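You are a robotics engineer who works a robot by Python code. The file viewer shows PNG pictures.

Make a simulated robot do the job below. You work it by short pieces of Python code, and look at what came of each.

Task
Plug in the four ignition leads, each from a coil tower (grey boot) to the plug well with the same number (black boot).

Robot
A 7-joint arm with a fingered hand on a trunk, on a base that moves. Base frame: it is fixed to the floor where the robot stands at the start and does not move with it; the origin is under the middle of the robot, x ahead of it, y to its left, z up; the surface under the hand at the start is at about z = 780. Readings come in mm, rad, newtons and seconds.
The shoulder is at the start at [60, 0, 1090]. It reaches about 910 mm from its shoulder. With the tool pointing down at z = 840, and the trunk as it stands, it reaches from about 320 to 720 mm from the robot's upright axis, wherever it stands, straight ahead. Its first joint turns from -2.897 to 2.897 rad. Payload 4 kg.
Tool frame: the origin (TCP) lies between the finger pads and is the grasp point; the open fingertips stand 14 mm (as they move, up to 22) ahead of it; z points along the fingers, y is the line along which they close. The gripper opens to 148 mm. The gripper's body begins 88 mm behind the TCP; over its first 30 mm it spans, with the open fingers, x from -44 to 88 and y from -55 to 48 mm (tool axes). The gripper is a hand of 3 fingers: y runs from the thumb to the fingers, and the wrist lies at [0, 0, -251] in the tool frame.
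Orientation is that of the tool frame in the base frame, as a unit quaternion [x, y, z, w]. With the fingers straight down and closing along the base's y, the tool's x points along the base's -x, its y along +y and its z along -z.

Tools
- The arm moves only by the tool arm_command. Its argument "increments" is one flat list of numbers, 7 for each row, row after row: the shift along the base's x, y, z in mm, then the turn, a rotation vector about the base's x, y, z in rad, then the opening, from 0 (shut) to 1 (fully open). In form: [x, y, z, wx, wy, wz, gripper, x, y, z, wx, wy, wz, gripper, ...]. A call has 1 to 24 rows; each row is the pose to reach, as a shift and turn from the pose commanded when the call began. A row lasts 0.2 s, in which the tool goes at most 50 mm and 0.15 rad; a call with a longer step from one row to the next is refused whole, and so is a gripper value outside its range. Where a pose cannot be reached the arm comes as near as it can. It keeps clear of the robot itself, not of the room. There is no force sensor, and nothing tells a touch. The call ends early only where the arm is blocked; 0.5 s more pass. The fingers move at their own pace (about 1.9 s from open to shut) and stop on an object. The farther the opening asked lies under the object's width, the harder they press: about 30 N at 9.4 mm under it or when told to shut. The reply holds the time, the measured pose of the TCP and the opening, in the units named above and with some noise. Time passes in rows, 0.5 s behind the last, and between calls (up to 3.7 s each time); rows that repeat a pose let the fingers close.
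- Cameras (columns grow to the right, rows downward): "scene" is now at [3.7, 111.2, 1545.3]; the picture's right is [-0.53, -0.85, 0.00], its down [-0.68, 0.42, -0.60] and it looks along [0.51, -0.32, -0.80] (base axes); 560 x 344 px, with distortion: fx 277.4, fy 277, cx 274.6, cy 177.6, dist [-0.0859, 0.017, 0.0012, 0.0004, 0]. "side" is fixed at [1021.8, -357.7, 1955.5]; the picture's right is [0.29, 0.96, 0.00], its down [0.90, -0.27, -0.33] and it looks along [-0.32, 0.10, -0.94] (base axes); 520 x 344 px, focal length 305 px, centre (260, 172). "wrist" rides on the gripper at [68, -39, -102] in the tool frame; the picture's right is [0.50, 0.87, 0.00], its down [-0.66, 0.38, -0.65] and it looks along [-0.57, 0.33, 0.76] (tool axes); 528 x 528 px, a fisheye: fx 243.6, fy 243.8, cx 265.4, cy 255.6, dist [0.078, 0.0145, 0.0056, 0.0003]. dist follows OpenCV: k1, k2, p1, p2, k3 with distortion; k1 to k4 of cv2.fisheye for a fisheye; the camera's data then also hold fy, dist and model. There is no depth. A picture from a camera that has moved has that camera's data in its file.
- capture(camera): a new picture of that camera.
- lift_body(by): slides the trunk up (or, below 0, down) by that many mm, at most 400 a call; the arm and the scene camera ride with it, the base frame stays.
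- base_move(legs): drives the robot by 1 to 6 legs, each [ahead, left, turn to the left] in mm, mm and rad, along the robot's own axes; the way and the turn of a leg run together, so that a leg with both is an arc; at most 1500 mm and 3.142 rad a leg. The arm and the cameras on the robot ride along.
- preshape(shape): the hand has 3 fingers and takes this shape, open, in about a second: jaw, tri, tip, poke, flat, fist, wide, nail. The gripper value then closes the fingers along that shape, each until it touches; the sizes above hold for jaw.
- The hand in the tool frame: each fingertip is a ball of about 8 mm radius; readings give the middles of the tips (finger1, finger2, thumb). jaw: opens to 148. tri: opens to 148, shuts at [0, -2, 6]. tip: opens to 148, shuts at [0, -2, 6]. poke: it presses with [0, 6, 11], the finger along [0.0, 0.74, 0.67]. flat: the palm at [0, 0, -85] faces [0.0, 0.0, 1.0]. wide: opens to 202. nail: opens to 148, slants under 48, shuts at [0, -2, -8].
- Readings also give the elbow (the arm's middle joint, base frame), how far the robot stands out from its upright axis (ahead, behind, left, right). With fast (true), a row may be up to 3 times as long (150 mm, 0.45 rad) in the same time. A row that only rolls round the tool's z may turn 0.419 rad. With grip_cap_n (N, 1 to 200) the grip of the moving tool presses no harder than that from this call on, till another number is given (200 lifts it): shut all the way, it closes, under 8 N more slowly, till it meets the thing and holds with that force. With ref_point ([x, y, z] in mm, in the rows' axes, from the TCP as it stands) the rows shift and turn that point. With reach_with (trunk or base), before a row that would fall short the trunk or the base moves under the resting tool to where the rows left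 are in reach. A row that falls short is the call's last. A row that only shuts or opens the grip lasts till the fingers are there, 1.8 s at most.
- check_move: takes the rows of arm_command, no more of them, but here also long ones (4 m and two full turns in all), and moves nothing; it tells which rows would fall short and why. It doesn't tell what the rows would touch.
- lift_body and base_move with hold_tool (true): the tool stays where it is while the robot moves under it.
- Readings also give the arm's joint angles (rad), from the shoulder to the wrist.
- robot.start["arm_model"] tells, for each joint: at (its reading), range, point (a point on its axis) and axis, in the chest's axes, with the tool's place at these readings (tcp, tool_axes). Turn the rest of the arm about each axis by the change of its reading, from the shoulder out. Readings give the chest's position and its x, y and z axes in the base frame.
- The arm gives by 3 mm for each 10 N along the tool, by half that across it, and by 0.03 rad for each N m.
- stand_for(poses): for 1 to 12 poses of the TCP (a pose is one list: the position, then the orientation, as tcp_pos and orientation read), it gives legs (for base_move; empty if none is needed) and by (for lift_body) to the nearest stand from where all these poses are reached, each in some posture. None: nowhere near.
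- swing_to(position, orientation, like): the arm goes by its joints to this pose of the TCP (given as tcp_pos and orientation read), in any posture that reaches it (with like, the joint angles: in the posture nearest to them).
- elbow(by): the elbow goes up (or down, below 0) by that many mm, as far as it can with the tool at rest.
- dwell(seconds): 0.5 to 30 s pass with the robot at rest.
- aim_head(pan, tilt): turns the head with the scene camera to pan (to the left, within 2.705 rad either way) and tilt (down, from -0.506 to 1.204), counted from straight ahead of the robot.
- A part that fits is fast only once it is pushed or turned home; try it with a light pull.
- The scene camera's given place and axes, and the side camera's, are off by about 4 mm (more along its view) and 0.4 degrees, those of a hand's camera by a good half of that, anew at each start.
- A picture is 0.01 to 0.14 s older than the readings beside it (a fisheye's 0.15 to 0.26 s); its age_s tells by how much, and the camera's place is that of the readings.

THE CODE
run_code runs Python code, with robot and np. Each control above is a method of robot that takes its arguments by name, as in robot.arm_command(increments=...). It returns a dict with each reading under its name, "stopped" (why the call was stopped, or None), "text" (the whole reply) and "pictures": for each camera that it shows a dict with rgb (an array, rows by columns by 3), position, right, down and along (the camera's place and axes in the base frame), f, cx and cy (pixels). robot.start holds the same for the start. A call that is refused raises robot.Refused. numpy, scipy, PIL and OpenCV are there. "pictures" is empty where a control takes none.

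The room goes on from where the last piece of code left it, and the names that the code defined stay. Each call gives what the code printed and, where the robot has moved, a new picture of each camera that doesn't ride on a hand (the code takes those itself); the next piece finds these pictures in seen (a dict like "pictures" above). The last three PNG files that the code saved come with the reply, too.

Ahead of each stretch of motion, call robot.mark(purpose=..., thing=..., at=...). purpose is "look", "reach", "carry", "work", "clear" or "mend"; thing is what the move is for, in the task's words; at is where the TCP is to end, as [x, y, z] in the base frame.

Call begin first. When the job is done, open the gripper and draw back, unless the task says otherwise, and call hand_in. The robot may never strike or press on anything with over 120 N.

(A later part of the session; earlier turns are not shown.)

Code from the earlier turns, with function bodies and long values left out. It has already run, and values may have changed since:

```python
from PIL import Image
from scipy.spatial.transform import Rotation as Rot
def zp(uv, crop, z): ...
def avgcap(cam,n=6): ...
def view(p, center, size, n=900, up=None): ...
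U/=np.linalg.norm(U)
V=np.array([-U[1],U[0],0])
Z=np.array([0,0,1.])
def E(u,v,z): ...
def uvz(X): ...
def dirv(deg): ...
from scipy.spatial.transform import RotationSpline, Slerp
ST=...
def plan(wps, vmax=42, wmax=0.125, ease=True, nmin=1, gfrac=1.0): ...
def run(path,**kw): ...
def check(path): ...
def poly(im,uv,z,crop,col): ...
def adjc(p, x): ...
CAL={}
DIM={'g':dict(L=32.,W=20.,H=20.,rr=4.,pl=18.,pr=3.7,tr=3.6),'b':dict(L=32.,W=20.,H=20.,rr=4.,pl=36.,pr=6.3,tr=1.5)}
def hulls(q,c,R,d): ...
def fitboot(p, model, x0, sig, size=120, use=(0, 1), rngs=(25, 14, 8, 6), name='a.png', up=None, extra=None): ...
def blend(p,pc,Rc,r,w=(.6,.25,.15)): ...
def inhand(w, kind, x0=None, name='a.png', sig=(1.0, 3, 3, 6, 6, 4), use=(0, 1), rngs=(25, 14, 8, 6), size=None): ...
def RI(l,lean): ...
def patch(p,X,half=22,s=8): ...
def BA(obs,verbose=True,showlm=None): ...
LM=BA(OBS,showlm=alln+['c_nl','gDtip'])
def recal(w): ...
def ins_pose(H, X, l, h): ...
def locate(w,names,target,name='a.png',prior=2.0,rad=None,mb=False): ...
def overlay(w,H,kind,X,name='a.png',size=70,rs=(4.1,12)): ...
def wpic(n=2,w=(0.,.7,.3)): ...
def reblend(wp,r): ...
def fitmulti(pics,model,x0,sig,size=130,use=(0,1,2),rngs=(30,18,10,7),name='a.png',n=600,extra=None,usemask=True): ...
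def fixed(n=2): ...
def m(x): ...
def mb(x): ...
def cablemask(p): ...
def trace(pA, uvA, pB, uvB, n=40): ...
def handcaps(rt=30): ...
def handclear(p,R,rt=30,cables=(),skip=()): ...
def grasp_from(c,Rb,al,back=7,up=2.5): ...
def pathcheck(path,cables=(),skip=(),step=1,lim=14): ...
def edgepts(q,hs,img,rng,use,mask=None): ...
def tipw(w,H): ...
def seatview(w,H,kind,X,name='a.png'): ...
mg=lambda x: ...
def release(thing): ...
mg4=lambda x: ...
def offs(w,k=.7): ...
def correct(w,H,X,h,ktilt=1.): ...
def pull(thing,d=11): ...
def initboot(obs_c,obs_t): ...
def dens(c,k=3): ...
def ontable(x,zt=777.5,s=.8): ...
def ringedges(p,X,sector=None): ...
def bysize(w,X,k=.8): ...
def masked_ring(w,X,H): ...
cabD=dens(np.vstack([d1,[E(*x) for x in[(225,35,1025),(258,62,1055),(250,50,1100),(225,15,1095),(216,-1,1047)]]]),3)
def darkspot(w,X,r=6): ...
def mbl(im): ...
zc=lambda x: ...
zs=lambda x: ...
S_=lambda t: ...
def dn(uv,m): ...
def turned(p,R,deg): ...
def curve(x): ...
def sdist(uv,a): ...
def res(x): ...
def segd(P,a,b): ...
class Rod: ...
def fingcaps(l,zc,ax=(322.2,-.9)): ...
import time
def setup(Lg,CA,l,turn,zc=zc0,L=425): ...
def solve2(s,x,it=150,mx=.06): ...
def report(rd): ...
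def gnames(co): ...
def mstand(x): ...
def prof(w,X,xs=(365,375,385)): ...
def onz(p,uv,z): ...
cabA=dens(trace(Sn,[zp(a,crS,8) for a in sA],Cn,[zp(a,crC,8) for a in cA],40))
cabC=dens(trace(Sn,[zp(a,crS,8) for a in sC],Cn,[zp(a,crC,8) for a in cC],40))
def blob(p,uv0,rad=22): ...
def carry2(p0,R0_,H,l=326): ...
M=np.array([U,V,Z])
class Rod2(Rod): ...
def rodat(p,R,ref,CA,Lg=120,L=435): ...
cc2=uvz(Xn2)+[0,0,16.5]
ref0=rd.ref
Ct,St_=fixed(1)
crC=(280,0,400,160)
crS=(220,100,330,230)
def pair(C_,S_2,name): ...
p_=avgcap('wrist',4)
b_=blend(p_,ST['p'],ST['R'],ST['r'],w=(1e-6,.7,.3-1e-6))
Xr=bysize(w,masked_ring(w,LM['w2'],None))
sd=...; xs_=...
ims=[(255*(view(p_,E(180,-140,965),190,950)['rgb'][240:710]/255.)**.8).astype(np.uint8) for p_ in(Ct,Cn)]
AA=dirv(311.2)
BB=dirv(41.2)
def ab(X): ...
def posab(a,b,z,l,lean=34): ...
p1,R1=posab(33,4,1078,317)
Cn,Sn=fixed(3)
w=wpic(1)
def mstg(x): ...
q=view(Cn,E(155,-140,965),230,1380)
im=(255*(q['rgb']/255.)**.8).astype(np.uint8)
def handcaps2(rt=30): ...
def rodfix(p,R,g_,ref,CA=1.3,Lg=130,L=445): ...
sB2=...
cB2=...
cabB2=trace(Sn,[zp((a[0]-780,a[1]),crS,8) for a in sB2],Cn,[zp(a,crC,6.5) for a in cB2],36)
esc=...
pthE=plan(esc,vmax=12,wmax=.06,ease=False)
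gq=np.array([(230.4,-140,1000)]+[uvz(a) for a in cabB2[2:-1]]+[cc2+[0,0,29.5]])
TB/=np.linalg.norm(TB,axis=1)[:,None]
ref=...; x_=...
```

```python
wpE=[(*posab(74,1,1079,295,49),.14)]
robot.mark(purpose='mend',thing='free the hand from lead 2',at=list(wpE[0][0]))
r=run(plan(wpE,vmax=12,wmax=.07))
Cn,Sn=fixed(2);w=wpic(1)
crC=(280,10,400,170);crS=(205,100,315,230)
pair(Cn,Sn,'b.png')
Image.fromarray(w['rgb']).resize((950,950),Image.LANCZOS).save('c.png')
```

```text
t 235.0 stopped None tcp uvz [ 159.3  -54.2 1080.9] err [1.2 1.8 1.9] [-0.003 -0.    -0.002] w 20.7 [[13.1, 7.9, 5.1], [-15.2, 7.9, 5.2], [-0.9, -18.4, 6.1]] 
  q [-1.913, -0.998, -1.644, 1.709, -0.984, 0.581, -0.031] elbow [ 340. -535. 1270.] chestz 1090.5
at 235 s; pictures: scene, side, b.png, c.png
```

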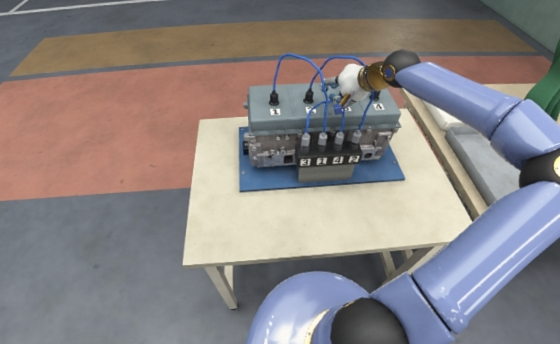

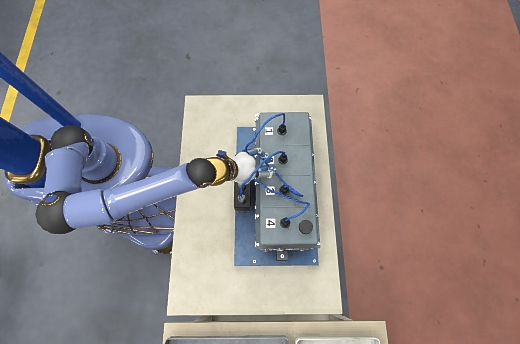

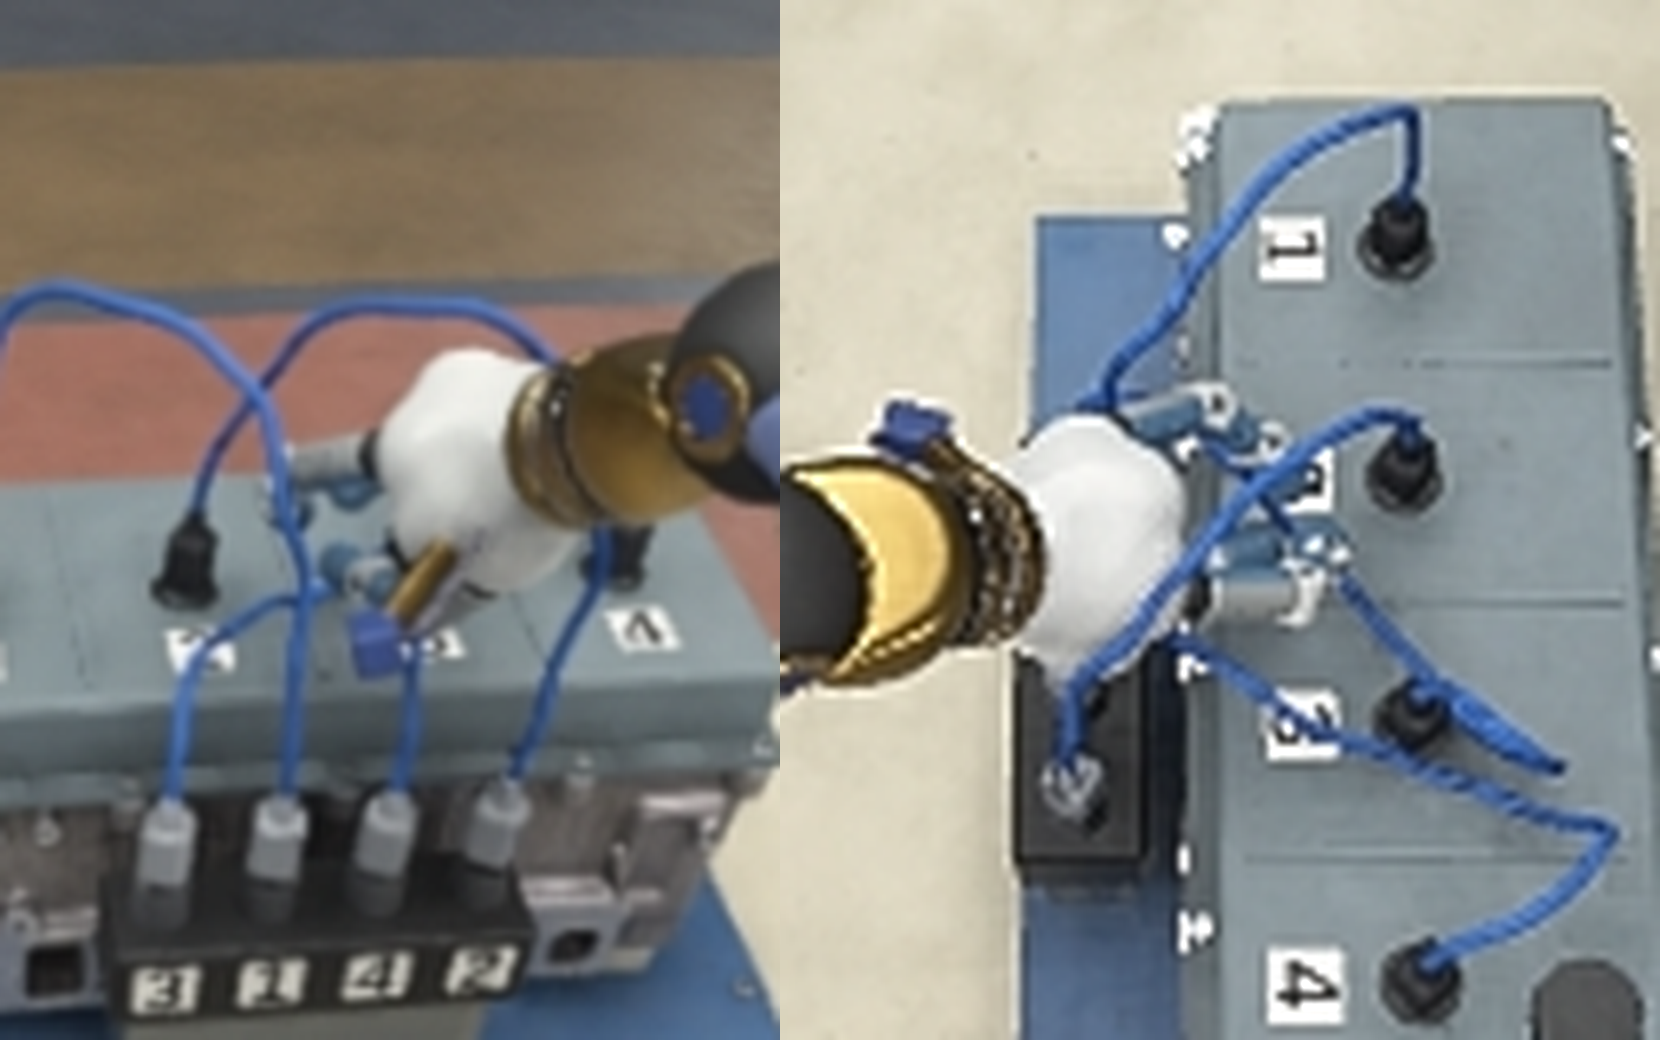

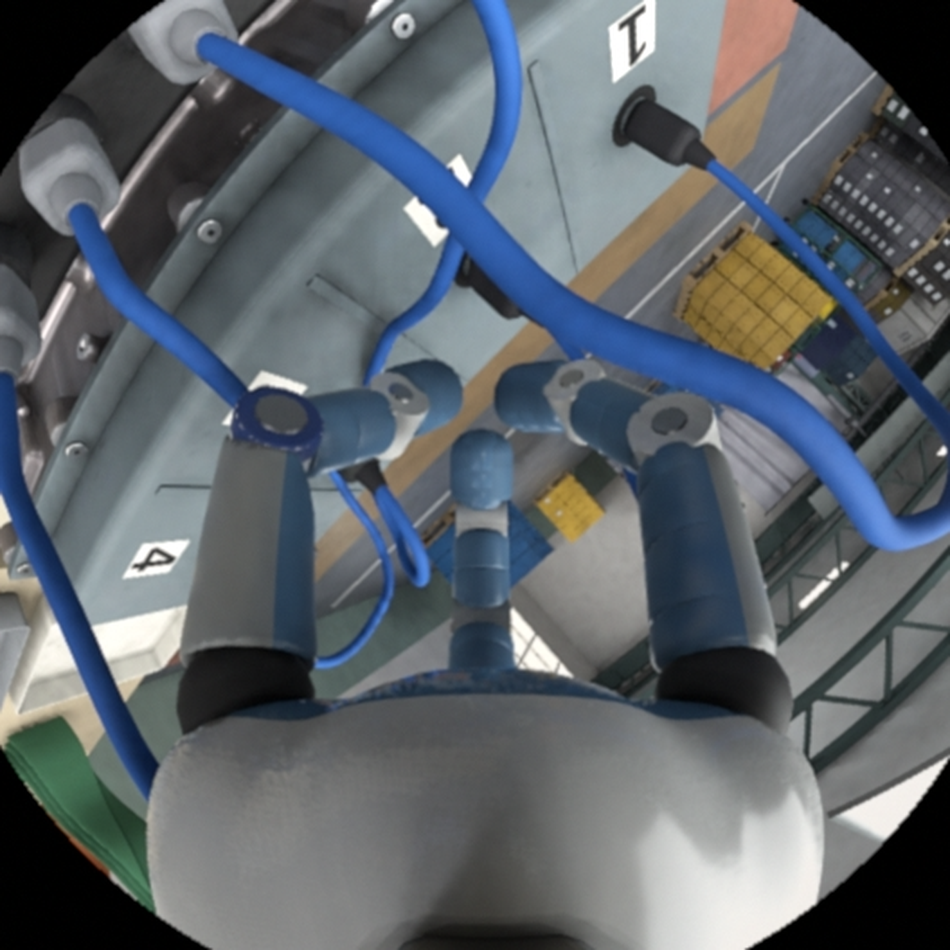

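```python
Cn,Sn=fixed(3)
sB2=[(1068,762),(1078,690),(1110,655),(1160,600),(1215,530),(1280,470),(1340,430),(1390,412),(1412,422),(1408,442)]
cB2=[(513,778),(545,690),(595,590),(603,520),(590,430),(540,350),(480,308),(380,305),(310,330),(245,410),(210,465),(196,512)]
cabB2=dens(trace(Sn,[zp((a[0]-780,a[1]),crS,8) for a in sB2],Cn,[zp(a,crC,6.5) for a in cB2],36))
print([ab(a).round(0).tolist() for a in cabB2[::8]])
def clr(p,R,g_,cabs):
    caps=[(nm,p+R@a,p+R@b,rad) for nm,a,b,rad in handcaps2(max(10,8+74*g_))]
    return {n_:min((round(segd(cb_,a_,b_).min()-r_-3.5),nm) for nm,a_,b_,r_ in caps) for n_,cb_ in cabs}
esc=[(*posab(106,-9,1085,283,55),.08),(*posab(137,-37,1087,276,55),.08),(*posab(185,-90,1087,276,52),.1)]
for p,R,g_ in [(ST['p'],ST['R'],.14)]+plan(esc,vmax=12,wmax=.06,ease=False):
    f2k=ab(p+R@handcaps(14)[4][1]);f1k=ab(p+R@handcaps(14)[1][1])
    print(ab(p).round(0),clr(p,R,g_,(('B',cabB2),('C',cabC),('A',cabA))),f1k.round(0),f2k.round(0))
print([ab(a).round(0).tolist() for a in cabC[:70:8]])
```

```text
[[185.0, -0.0, 1001.0], [186.0, 11.0, 1095.0], [181.0, 14.0, 1136.0], [169.0, 17.0, 1155.0], [157.0, 19.0, 1167.0], [145.0, 19.0, 1175.0], [133.0, 17.0, 1182.0], [120.0, 16.0, 1186.0], [105.0, 14.0, 1184.0], [90.0, 12.0, 1180.0], [74.0, 12.0, 1174.0], [56.0, 11.0, 1163.0], [30.0, 6.0, 1128.0], [4.0, 2.0, 1069.0]]
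[  74.    1. 1079.] {'B': (-8, 'lobe150'), 'C': (9, 'f1'), 'A': (6, 'th')} [  72.  -46. 1124.] [  98.   42. 1124.]
[  82.    1. 1081.] {'B': (-6, 'lobe150'), 'C': (8, 'f1'), 'A': (7, 'th')} [  78.  -47. 1125.] [ 109.   40. 1126.]
[  90.   -1. 1083.] {'B': (-2, 'lobe150'), 'C': (6, 'f1'), 'A': (9, 'th')} [  85.  -49. 1127.] [ 120.   37. 1127.]
[  98.   -4. 1084.] {'B': (2, 'f2'), 'C': (3, 'f1'), 'A': (11, 'th')} [  92.  -52. 1128.] [ 131.   32. 1128.]
[ 105.   -8. 1085.] {'B': (3, 'f2'), 'C': (-1, 'f1'), 'A': (13, 'th')} [  98.  -57. 1129.] [ 141.   25. 1129.]
[ 114.  -16. 1086.] {'B': (5, 'f2'), 'C': (-2, 'f1'), 'A': (17, 'th')} [ 104.  -64. 1129.] [ 151.   16. 1129.]
[ 122.  -24. 1086.] {'B': (5, 'f2'), 'C': (1, 'f1'), 'A': (19, 'th')} [ 111.  -71. 1130.] [ 160.    7. 1130.]
[ 131.  -31. 1087.] {'B': (6, 'f2'), 'C': (4, 'f1'), 'A': (22, 'th')} [ 118.  -78. 1130.] [ 170.   -2. 1130.]
[ 139.  -39. 1087.] {'B': (10, 'f2'), 'C': (7, 'f1'), 'A': (26, 'th')} [ 125.  -86. 1131.] [ 179.  -10. 1131.]
[ 147.  -47. 1087.] {'B': (18, 'f2'), 'C': (13, 'f1'), 'A': (31, 'th')} [ 133.  -94. 1131.] [ 186.  -18. 1131.]
[ 155.  -55. 1087.] {'B': (27, 'f2'), 'C': (20, 'f1'), 'A': (38, 'th')} [ 141. -102. 1131.] [ 194.  -26. 1131.]
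[ 163.  -64. 1087.] {'B': (37, 'f2'), 'C': (28, 'f1'), 'A': (47, 'th')} [ 148. -110. 1131.] [ 202.  -34. 1131.]
[ 170.  -72. 1087.] {'B': (47, 'f2'), 'C': (36, 'f1'), 'A': (56, 'f2')} [ 156. -118. 1131.] [ 209.  -43. 1131.]
[ 178.  -81. 1087.] {'B': (56, 'f2'), 'C': (45, 'f1'), 'A': (63, 'f2')} [ 163. -127. 1131.] [ 216.  -51. 1131.]
[ 185.  -90. 1087.] {'B': (65, 'f2'), 'C': (55, 'f1'), 'A': (72, 'f2')} [ 170. -135. 1131.] [ 223.  -60. 1131.]
[[121.0, -74.0, 995.0], [114.0, -73.0, 1036.0], [108.0, -68.0, 1081.0], [100.0, -68.0, 1111.0], [91.0, -70.0, 1133.0], [78.0, -65.0, 1151.0], [67.0, -64.0, 1166.0], [54.0, -68.0, 1175.0], [39.0, -70.0, 1181.0]]
at 235 s; pictures: none, as the robot has not moved
```

```python
esc=[(*posab(105,-9,1085,283,55),.06),(*posab(136,-37,1087,276,55),.06),(*posab(165,-66,1087,276,53),.06)]
robot.mark(purpose='mend',thing='free the hand from lead 2',at=list(esc[-1][0]))
r=run(plan(esc,vmax=15,wmax=.08))
Cn,Sn=fixed(3);w=wpic(3)
pair(Cn,Sn,'b.png')
Image.fromarray(w['rgb']).resize((950,950),Image.LANCZOS).save('c.png')
```

```text
t 237.4 stopped None tcp uvz [ 167.7 -167.4 1089. ] err [0.1 1.2 2. ] [-0.002  0.003 -0.005] w 8.2 [[9.8, 5.8, 6.3], [-10.7, 6.4, 6.5], [0.1, -11.3, 6.0]] 
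  q [-1.403, -0.349, -1.564, 2.258, -1.014, 0.012, 0.581] elbow [ 202. -647. 1405.] chestz 1090.1
at 237 s; pictures: scene, side, b.png, c.png
```

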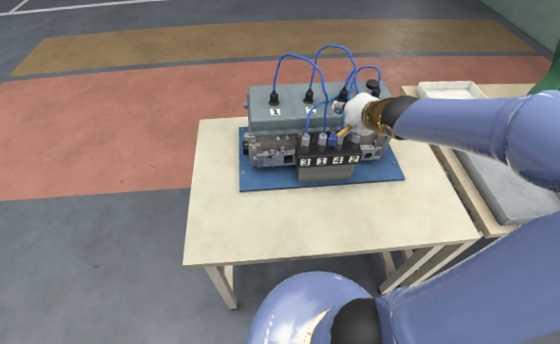

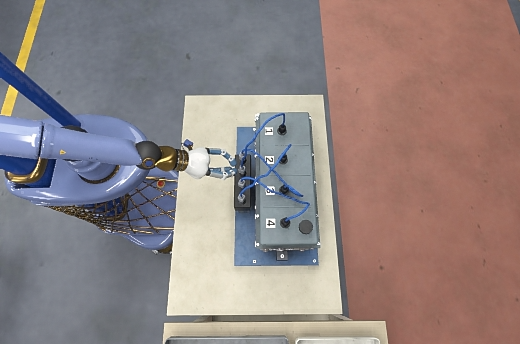

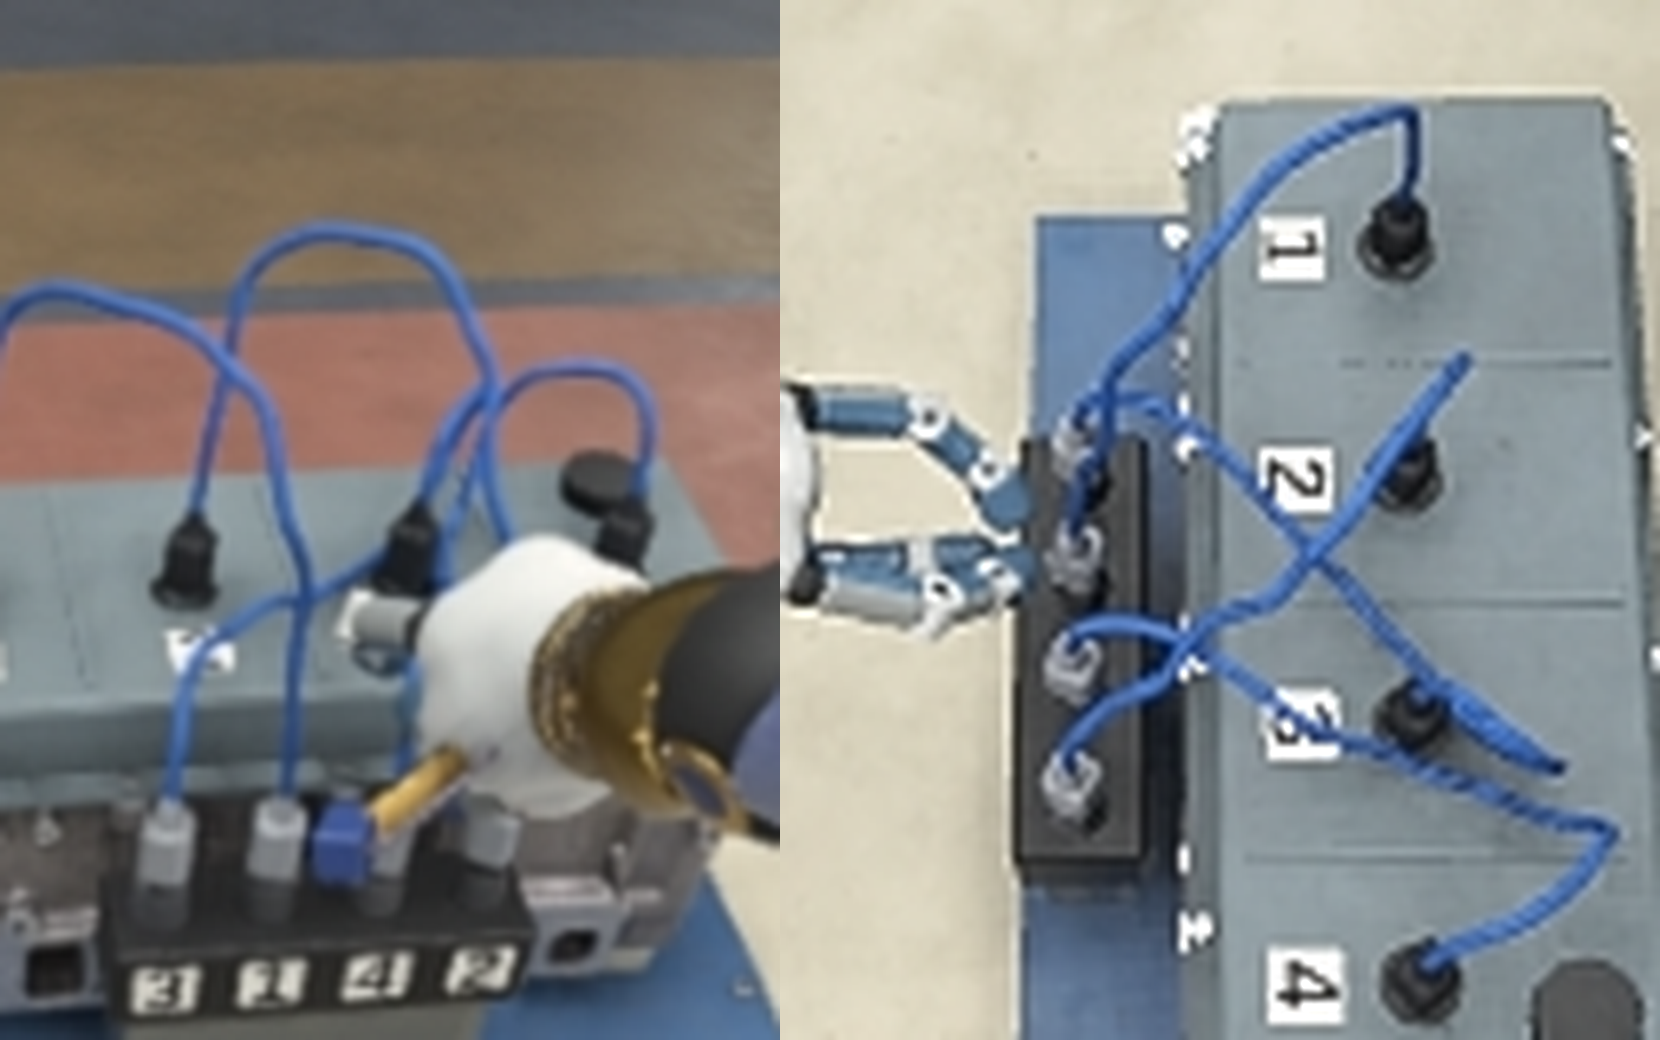

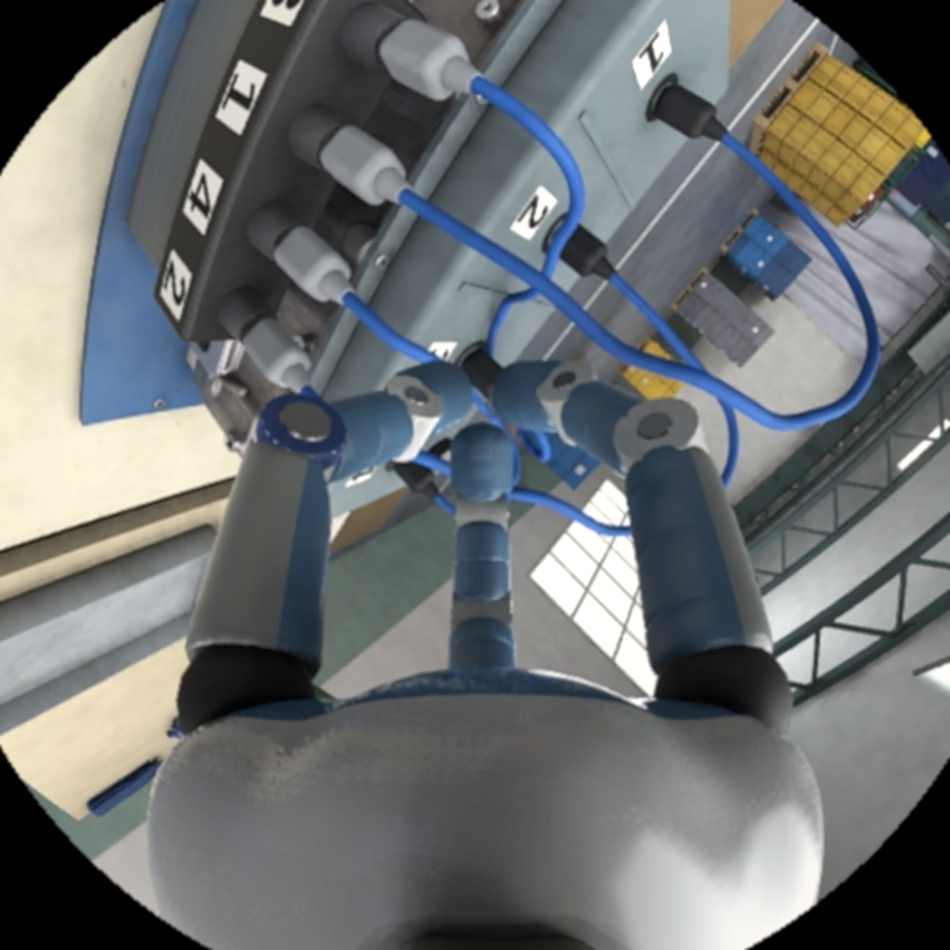

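```python
w=wpic(4)
ims=[(255*(view(w,LM[k]+12*Z,70,480)['rgb']/255.)**.65).astype(np.uint8) for k in('t1','t2','t3','t4')]
Image.fromarray(np.hstack(ims)).save('a.png')
def mstg6(x):
    ez=dirv(x[3]);ex=-Z;R=Rot.from_rotvec(np.radians(x[4]*U+x[5]*V)).as_matrix()@np.c_[ex,np.cross(ez,ex),ez]
    return E(*x[:3]),R,DIM['g']
for k in('t1','t2','t3','t4'):
    xs_,sd=fitboot(w,mstg6,[*uvz(LM[k])[:2],967.5,335,0,0],np.array([.5,.5,4,12,1,1]),size=80,use=(0,2),rngs=(35,20,10,6),name='b.png');print(k,xs_.round(1),sd.round(1))
xg4=xs_
sB2=[(1068,762),(1100,712),(1160,682),(1200,635),(1270,602),(1330,540),(1390,450),(1440,390),(1466,355),(1440,395),(1412,442)]
cB2=[(515,775),(522,660),(505,540),(487,440),(490,375),(455,280),(400,243),(320,232),(250,275),(220,390),(196,512)]
cabB2=dens(trace(Sn,[zp((a[0]-780,a[1]),crS,8) for a in sB2],Cn,[zp(a,crC,6.5) for a in cB2],36))
print([uvz(a).round(0).tolist() for a in cabB2[::8]])
a_=np.radians(36.5);ex=np.array([0,-np.sin(a_),np.cos(a_)]);ez=np.array([0,-np.cos(a_),-np.sin(a_)]);Rtb=np.c_[ex,np.cross(ez,ex),ez]
Rg=mstg6([0,0,0,xg4[3],0,0])[1]@Rtb.T;pg=E(230.4,-139.8,xg4[2])-Rg@np.array([0.1,4.5,11.5]);hov=pg-38*Rg[:,2]+5*Z
sl=Slerp([0,1],Rot.from_matrix(np.array([ST['R'],Rg])))
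wps=[(E(200,-205,1078),S_(.3),.16),(E(255,-200,1052),S_(.7),.26),(hov+14*Z+8*U-8*V,Rg,.28),(hov,Rg,.28)]
pth=plan(wps,vmax=30)
for p,R,g_ in pth+[(pg,Rg,.25)]:print(uvz(p).round(0),clr(p,R,g_,(('B',cabB2),('A',cabA))),handclear(p,R,8+74*g_))
check(pth+[(pg,Rg,.25)])
```

```text
t1 [  81.9 -139.9  968.5  341.4   -0.9    0.2] [0.1 0.3 0.4 0.9 0.6 0.2]
t2 [ 131.9 -140.4  968.3  340.3   -0.2    0.3] [0.1 0.3 0.4 0.6 0.7 0.2]
t3 [ 181.5 -140.6  967.9  338.8    0.3    0.8] [0.2 0.3 0.4 0.6 0.7 0.4]
t4 [ 231.1 -140.4  969.1  351.9   -0.2    0.2] [0.3 0.3 0.3 1.2 0.6 0.5]
[[231.0, -140.0, 1003.0], [227.0, -127.0, 1054.0], [224.0, -110.0, 1075.0], [218.0, -95.0, 1096.0], [212.0, -81.0, 1118.0], [211.0, -64.0, 1139.0], [207.0, -51.0, 1161.0], [198.0, -40.0, 1176.0], [186.0, -31.0, 1184.0], [171.0, -21.0, 1186.0], [155.0, -9.0, 1183.0], [131.0, 6.0, 1167.0], [118.0, 7.0, 1127.0], [112.0, 1.0, 1068.0]]
[ 172. -177. 1086.] {'B': (54, 'f2'), 'A': (55, 'f2')} {}
[ 181. -192. 1084.] {'B': (57, 'f2'), 'A': (62, 'f2')} {}
[ 191. -202. 1081.] {'B': (58, 'f2'), 'A': (69, 'f2')} {}
[ 202. -205. 1077.] {'B': (54, 'f2'), 'A': (70, 'f2')} {}
[ 214. -205. 1073.] {'B': (49, 'f2'), 'A': (71, 'f2')} {}
[ 228. -204. 1067.] {'B': (45, 'f2'), 'A': (73, 'f2')} {}
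[ 242. -203. 1061.] {'B': (42, 'f2'), 'A': (75, 'f2')} {}
[ 252. -201. 1055.] {'B': (40, 'f2'), 'A': (77, 'f2')} {}
[ 259. -196. 1048.] {'B': (35, 'f2'), 'A': (76, 'f2')} {}
[ 266. -182. 1042.] {'B': (26, 'f2'), 'A': (71, 'f2')} {}
[ 270. -164. 1034.] {'B': (19, 'f2'), 'A': (61, 'f2')} {}
[ 269. -149. 1020.] {'B': (18, 'f2'), 'A': (50, 'f2')} {'t4': (24, 'f2')}
[ 263. -144. 1011.] {'B': (17, 'f2'), 'A': (45, 'f2')} {'cover': (26, 'f2'), 't4': (16, 'f2')}
[ 241. -141.  976.] {'B': (21, 'f1'), 'A': (34, 'f2')} {'eng': (4, 'f2'), 'cover': (8, 'f2'), 'coil': (18, 'th'), 't3': (24, 'f1'), 't4': (2, 'f1')}
14 rows every row is in reach
fingertips at the last pose, as now bent (base frame): [[759.0, -348.0, 976.0], [768.0, -329.0, 976.0], [777.0, -345.0, 966.0]]
at 237 s; pictures: scene, side, a.png, b.png
```

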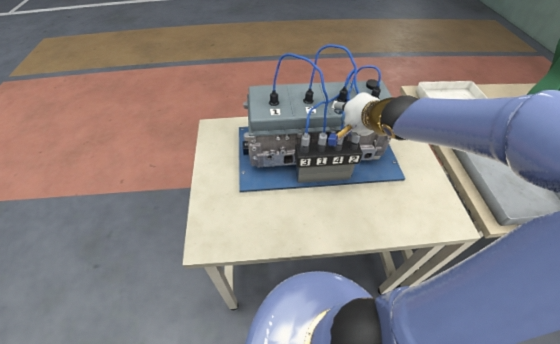

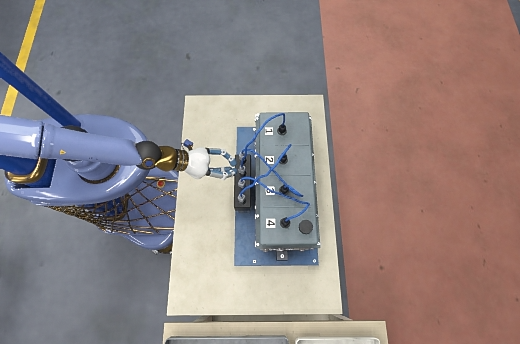

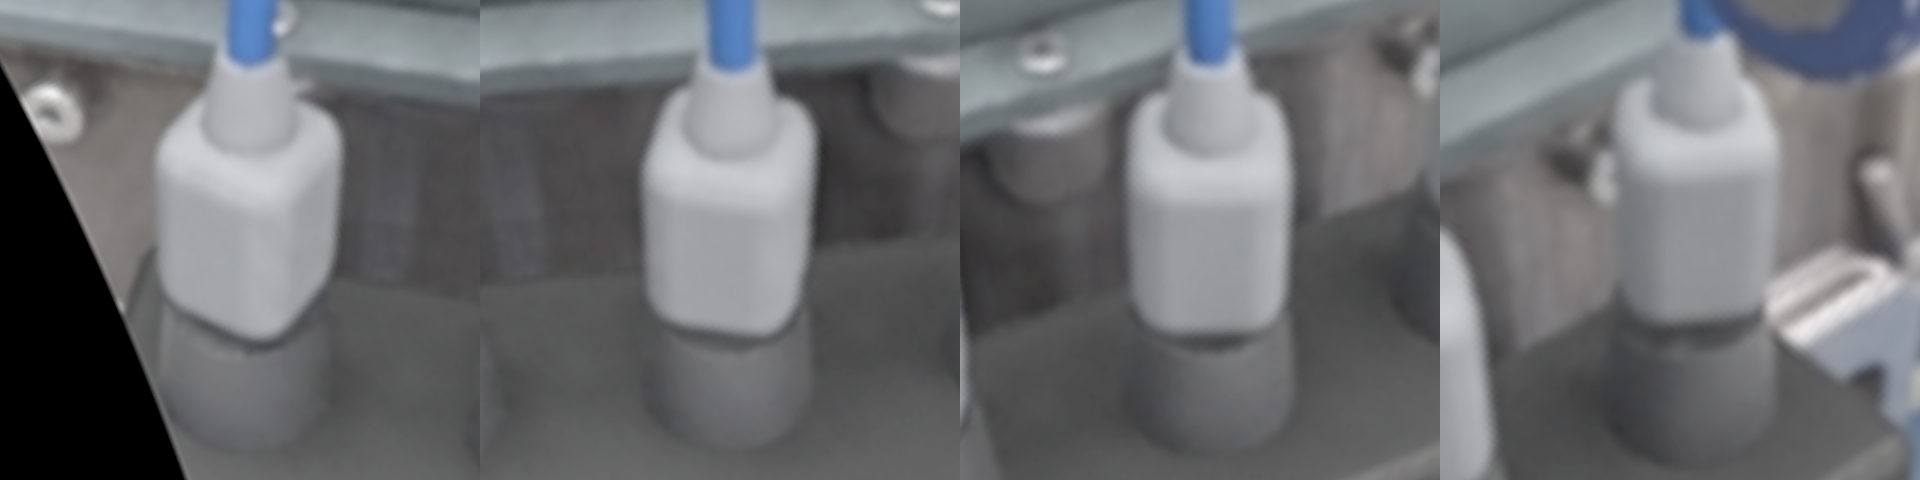

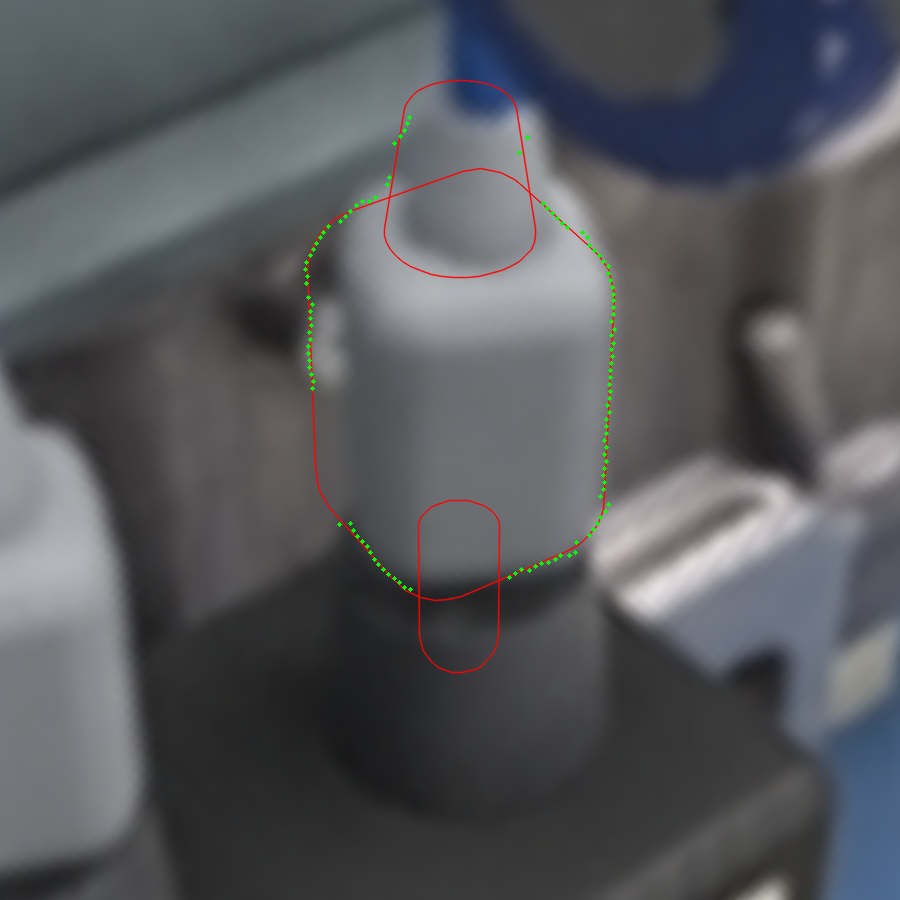

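```python
Rg=mstg6([0,0,0,334,0,0])[1]@Rtb.T;pg=E(230.4,-139.8,968.6)-Rg@np.array([0.1,4.5,11.5]);hov=pg-34*Rg[:,2]+5*Z
sl=Slerp([0,1],Rot.from_matrix(np.array([ST['R'],Rg])))
wps=[(E(200,-205,1076),S_(.3),.16),(E(252,-198,1048),S_(.72),.26),(hov+14*Z+8*U-10*V,Rg,.28),(hov,Rg,.28)]
pth=plan(wps,vmax=28,wmax=.11)
print([min(v[0] for v in clr(p,R,g_,(('B',cabB2),('A',cabA))).values()) for p,R,g_ in pth]);check(pth+[(pg,Rg,.25)])
robot.mark(purpose='mend',thing='grey boot of lead 2, lifted on coil tower 2',at=list(pg))
r=run(pth)
w=wpic(3)
xg4,sd=fitboot(w,mstg6,[230.6,-139.5,969,334,0,0],np.array([1.,1.,3,8,1.5,1.5]),size=80,use=(0,2),rngs=(25,14,8,6),name='b.png');print(xg4.round(1),sd.round(1),offs(w).round(1))
ims=[(255*(view(w,LM[k]+12*Z,70,700)['rgb']/255.)**.65).astype(np.uint8) for k in('t3','t4')]
Image.fromarray(np.hstack(ims)).save('a.png')
```

```text
[54, 56, 57, 52, 47, 42, 40, 37, 30, 23, 19, 16]
13 rows every row is in reach
fingertips at the last pose, as now bent (base frame): [[757.0, -346.0, 976.0], [771.0, -331.0, 976.0], [774.0, -349.0, 965.0]]
t 240.3 stopped None tcp uvz [ 259.6 -152.7 1007.7] err [1.6 0.5 0.2] [-0.004 -0.001 -0.002] w 40.6 [[23.7, 13.8, 5.2], [-24.9, 14.5, 5.5], [0.5, -29.3, 5.9]] 
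  q [-1.847, -1.23, -1.644, 1.381, -0.654, 1.265, -1.136] elbow [ 380. -543. 1199.] chestz 1090.5
[ 230.9 -139.1  967.2  329.2   -0.2    0.7] [0.2 0.3 0.3 0.8 0.8 0.6] [ 0.7 -0.4  0.1]
at 240 s; pictures: scene, side, b.png, a.png
```

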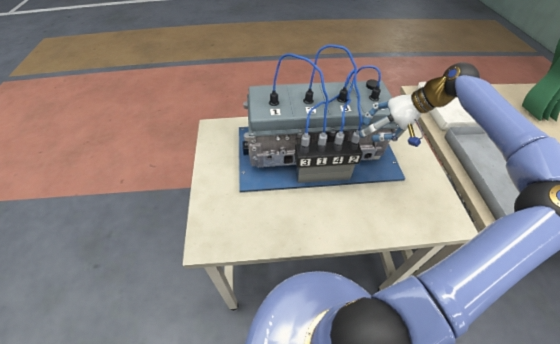

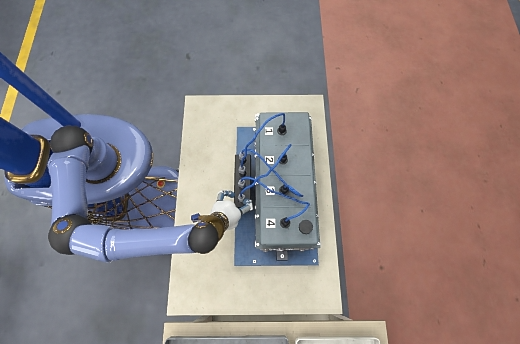

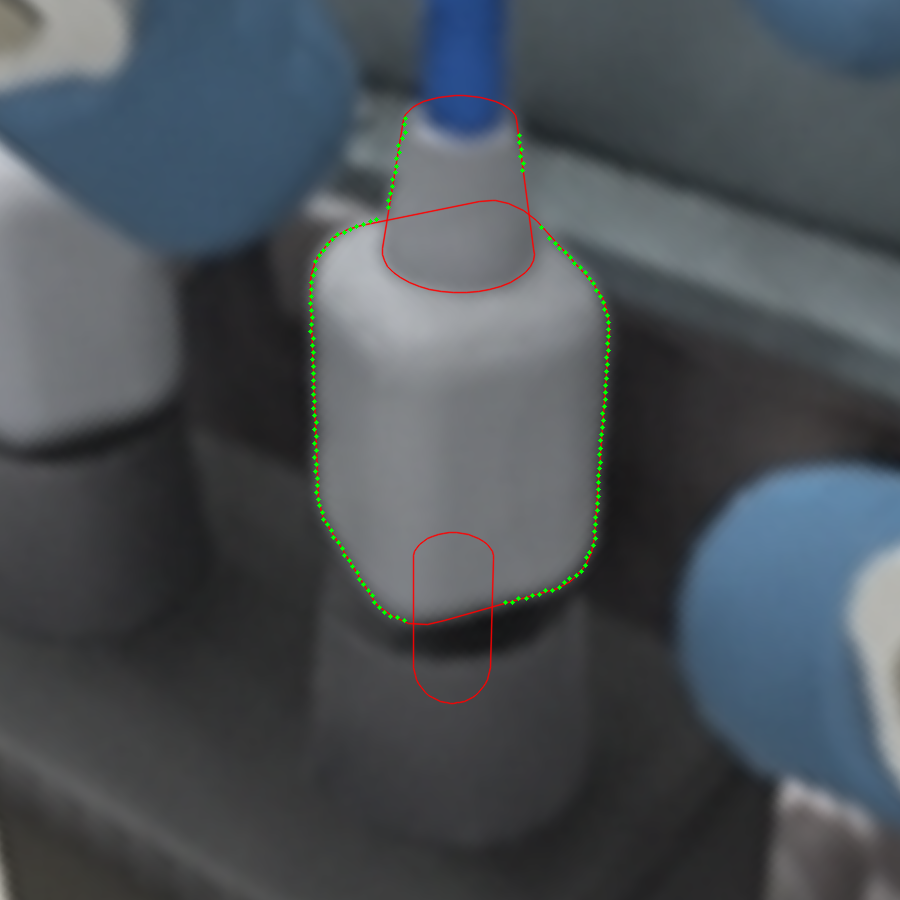

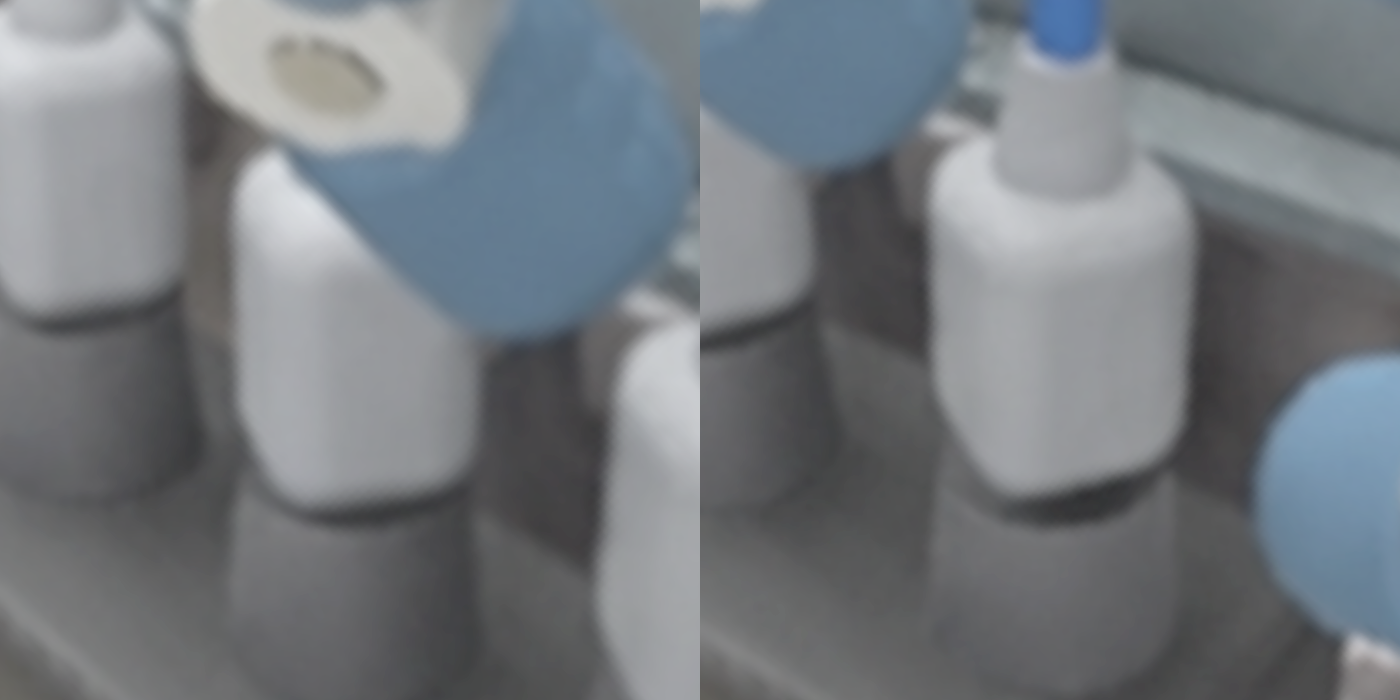

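```python
Rg=mstg6([0,0,0,330.5,0,0])[1]@Rtb.T;pg=E(230.8,-139.3,967.7)-Rg@np.array([0.1,4.5,11.5])-offs(w)
robot.mark(purpose='mend',thing='grey boot of lead 2, lifted on coil tower 2',at=list(pg))
r=run(plan([(pg-12*Rg[:,2]+2*Z,Rg,.27),(pg,Rg,.24)],vmax=16)+[(pg,Rg,.06)])
w=wpic(3)
HG3=inhand(w,'g',[0.1,4.5,11.5,36.5,0,0],sig=(.7,2,2,2,2,4),use=(0,2),rngs=(25,14,8,6),name='b.png')
Xt=E(230.7,-139.3,950.4)
seatview(w,HG3,'g',Xt);q=prof(w,Xt)
```

```text
t 242.5 stopped None tcp uvz [ 239.8 -142.8  974.8] err [0.6 1.4 0.6] [-0.005 -0.001  0.002] w 23.6 [[15.5, 6.7, 5.0], [-14.9, 6.5, 4.4], [-0.1, -11.7, 2.1]] 
  q [-1.852, -1.25, -1.691, 1.477, -0.695, 1.127, -1.054] elbow [ 383. -542. 1189.] chestz 1090.4
in hand [-0.08  3.85  8.18 35.96 -1.5   2.89] sd [0.26 0.23 0.44 1.45 0.84 1.67] tip [  0.8  -15.93  35.45]
front face - seat [ 1.87 -0.67  3.38]
365 [(506, np.float64(-4.23)), (542, np.float64(3.68)), (556, np.float64(-0.5))]
375 [(512, np.float64(-4.05)), (544, np.float64(3.98)), (558, np.float64(-0.51))]
385 [(491, np.float64(-0.63)), (516, np.float64(-4.51)), (546, np.float64(4.1)), (561, np.float64(-0.45))]
at 242 s; pictures: scene, side, b.png, a.png
```

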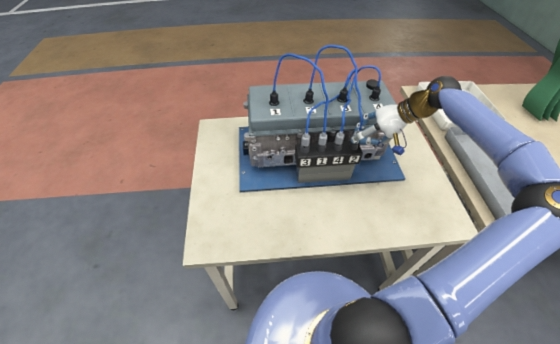

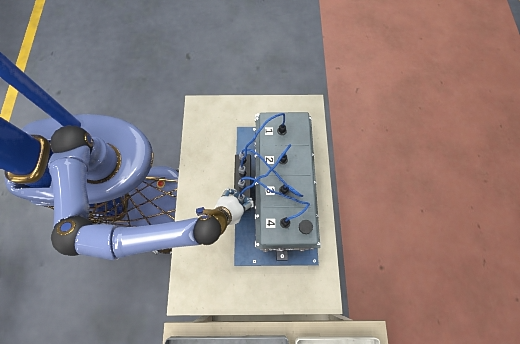

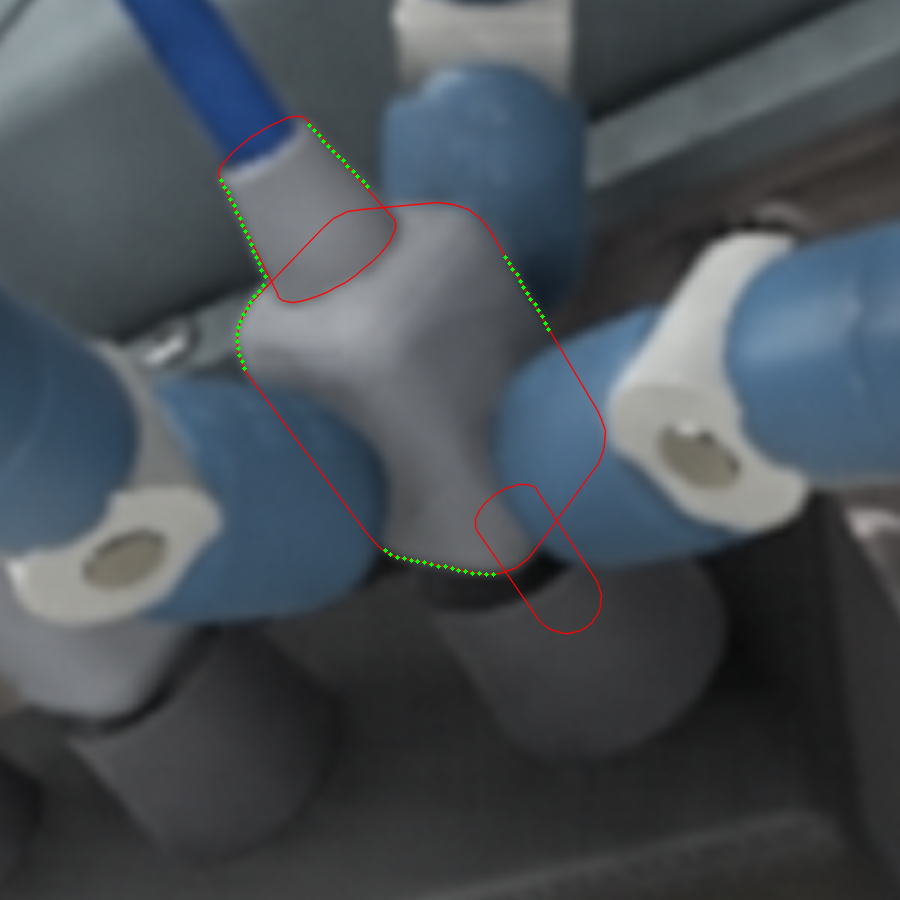

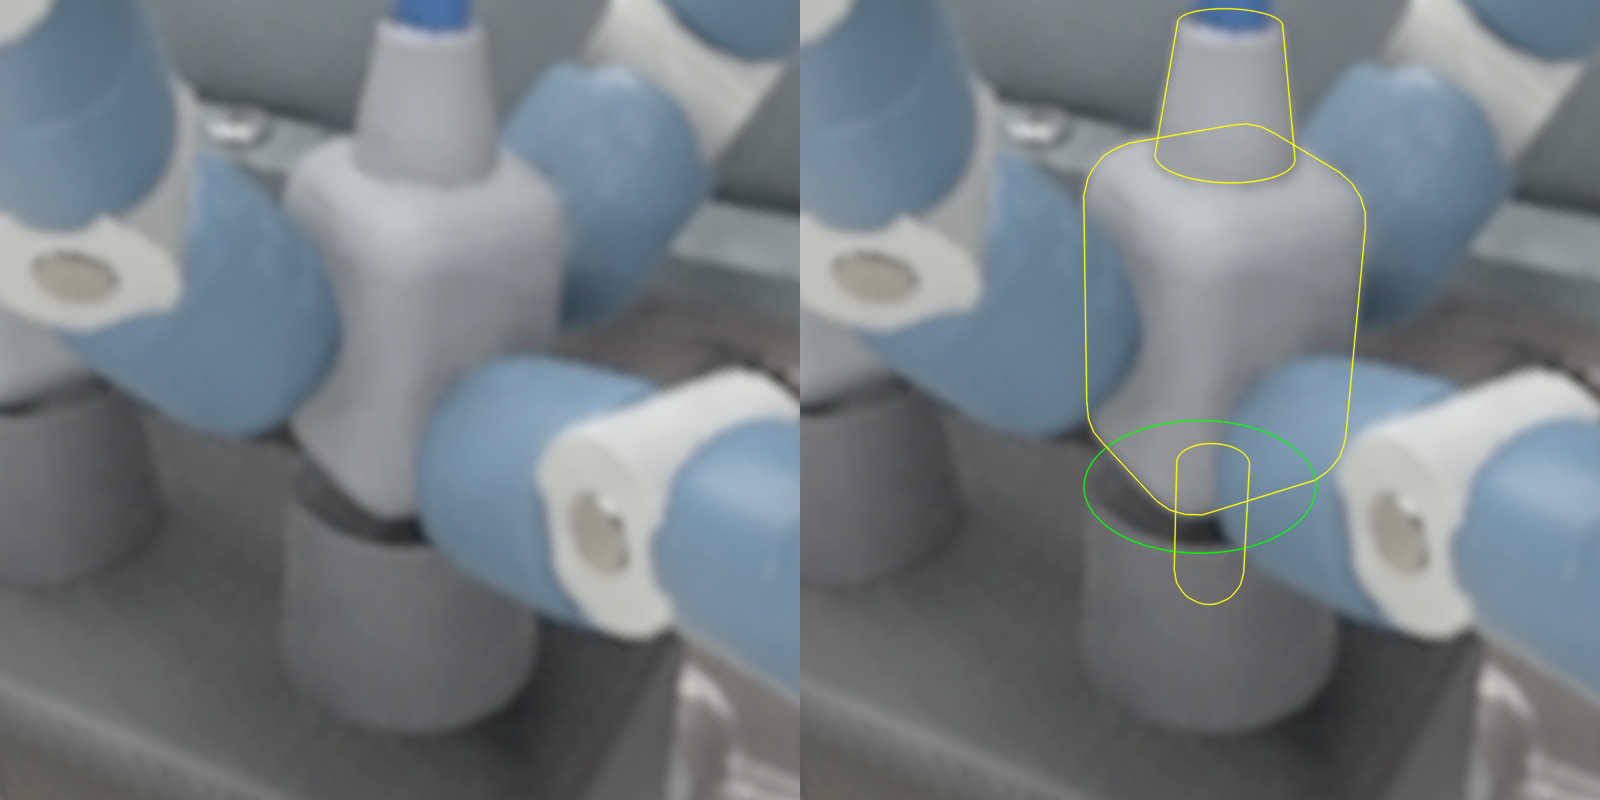

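```python
p4=ST['p']+0.7*dirv(155)
robot.mark(purpose='mend',thing='press grey boot of lead 2 home again on coil tower 2',at=list(p4-2*Z))
r=run([(p4-k*Z,ST['R'],.06) for k in(3,7,10,11.6,12)])
w=wpic(3)
HG6=inhand(w,'g',HG3['x'],sig=(.7,2,2,2,2,4),use=(0,2),rngs=(25,14,8,6),name='b.png')
seatview(w,HG6,'g',Xt);q=prof(w,Xt,(365,375,385,395))
```

```text
t 243.7 stopped None tcp uvz [ 239.6 -143.   970.3] err [1.1 0.9 8.1] [ 0.003  0.001 -0.   ] w 24.1 [[16.1, 9.6, 5.3], [-15.6, 8.3, 4.2], [0.1, -9.9, 1.2]] 
  q [-1.854, -1.216, -1.744, 1.48, -0.634, 1.089, -1.098] elbow [ 378. -541. 1201.] chestz 1088.2
in hand [ 0.01  5.69  7.16 36.45 -1.57  3.97] sd [0.26 0.25 0.46 1.42 0.84 1.6 ] tip [  0.93 -14.33  34.26]
front face - seat [ 0.86 -0.44  1.22]
365 [(503, np.float64(-0.51)), (525, np.float64(-5.46)), (541, np.float64(4.59)), (556, np.float64(-0.53))]
375 [(501, np.float64(-0.52)), (509, np.float64(-0.46)), (528, np.float64(-5.72)), (543, np.float64(4.16)), (559, np.float64(-0.49))]
385 [(508, np.float64(-0.68)), (528, np.float64(-5.34)), (544, np.float64(4.09))]
395 [(505, np.float64(-0.67)), (528, np.float64(-4.78)), (544, np.float64(4.4)), (560, np.float64(-0.4))]
at 244 s; pictures: scene, side, b.png, a.png
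```

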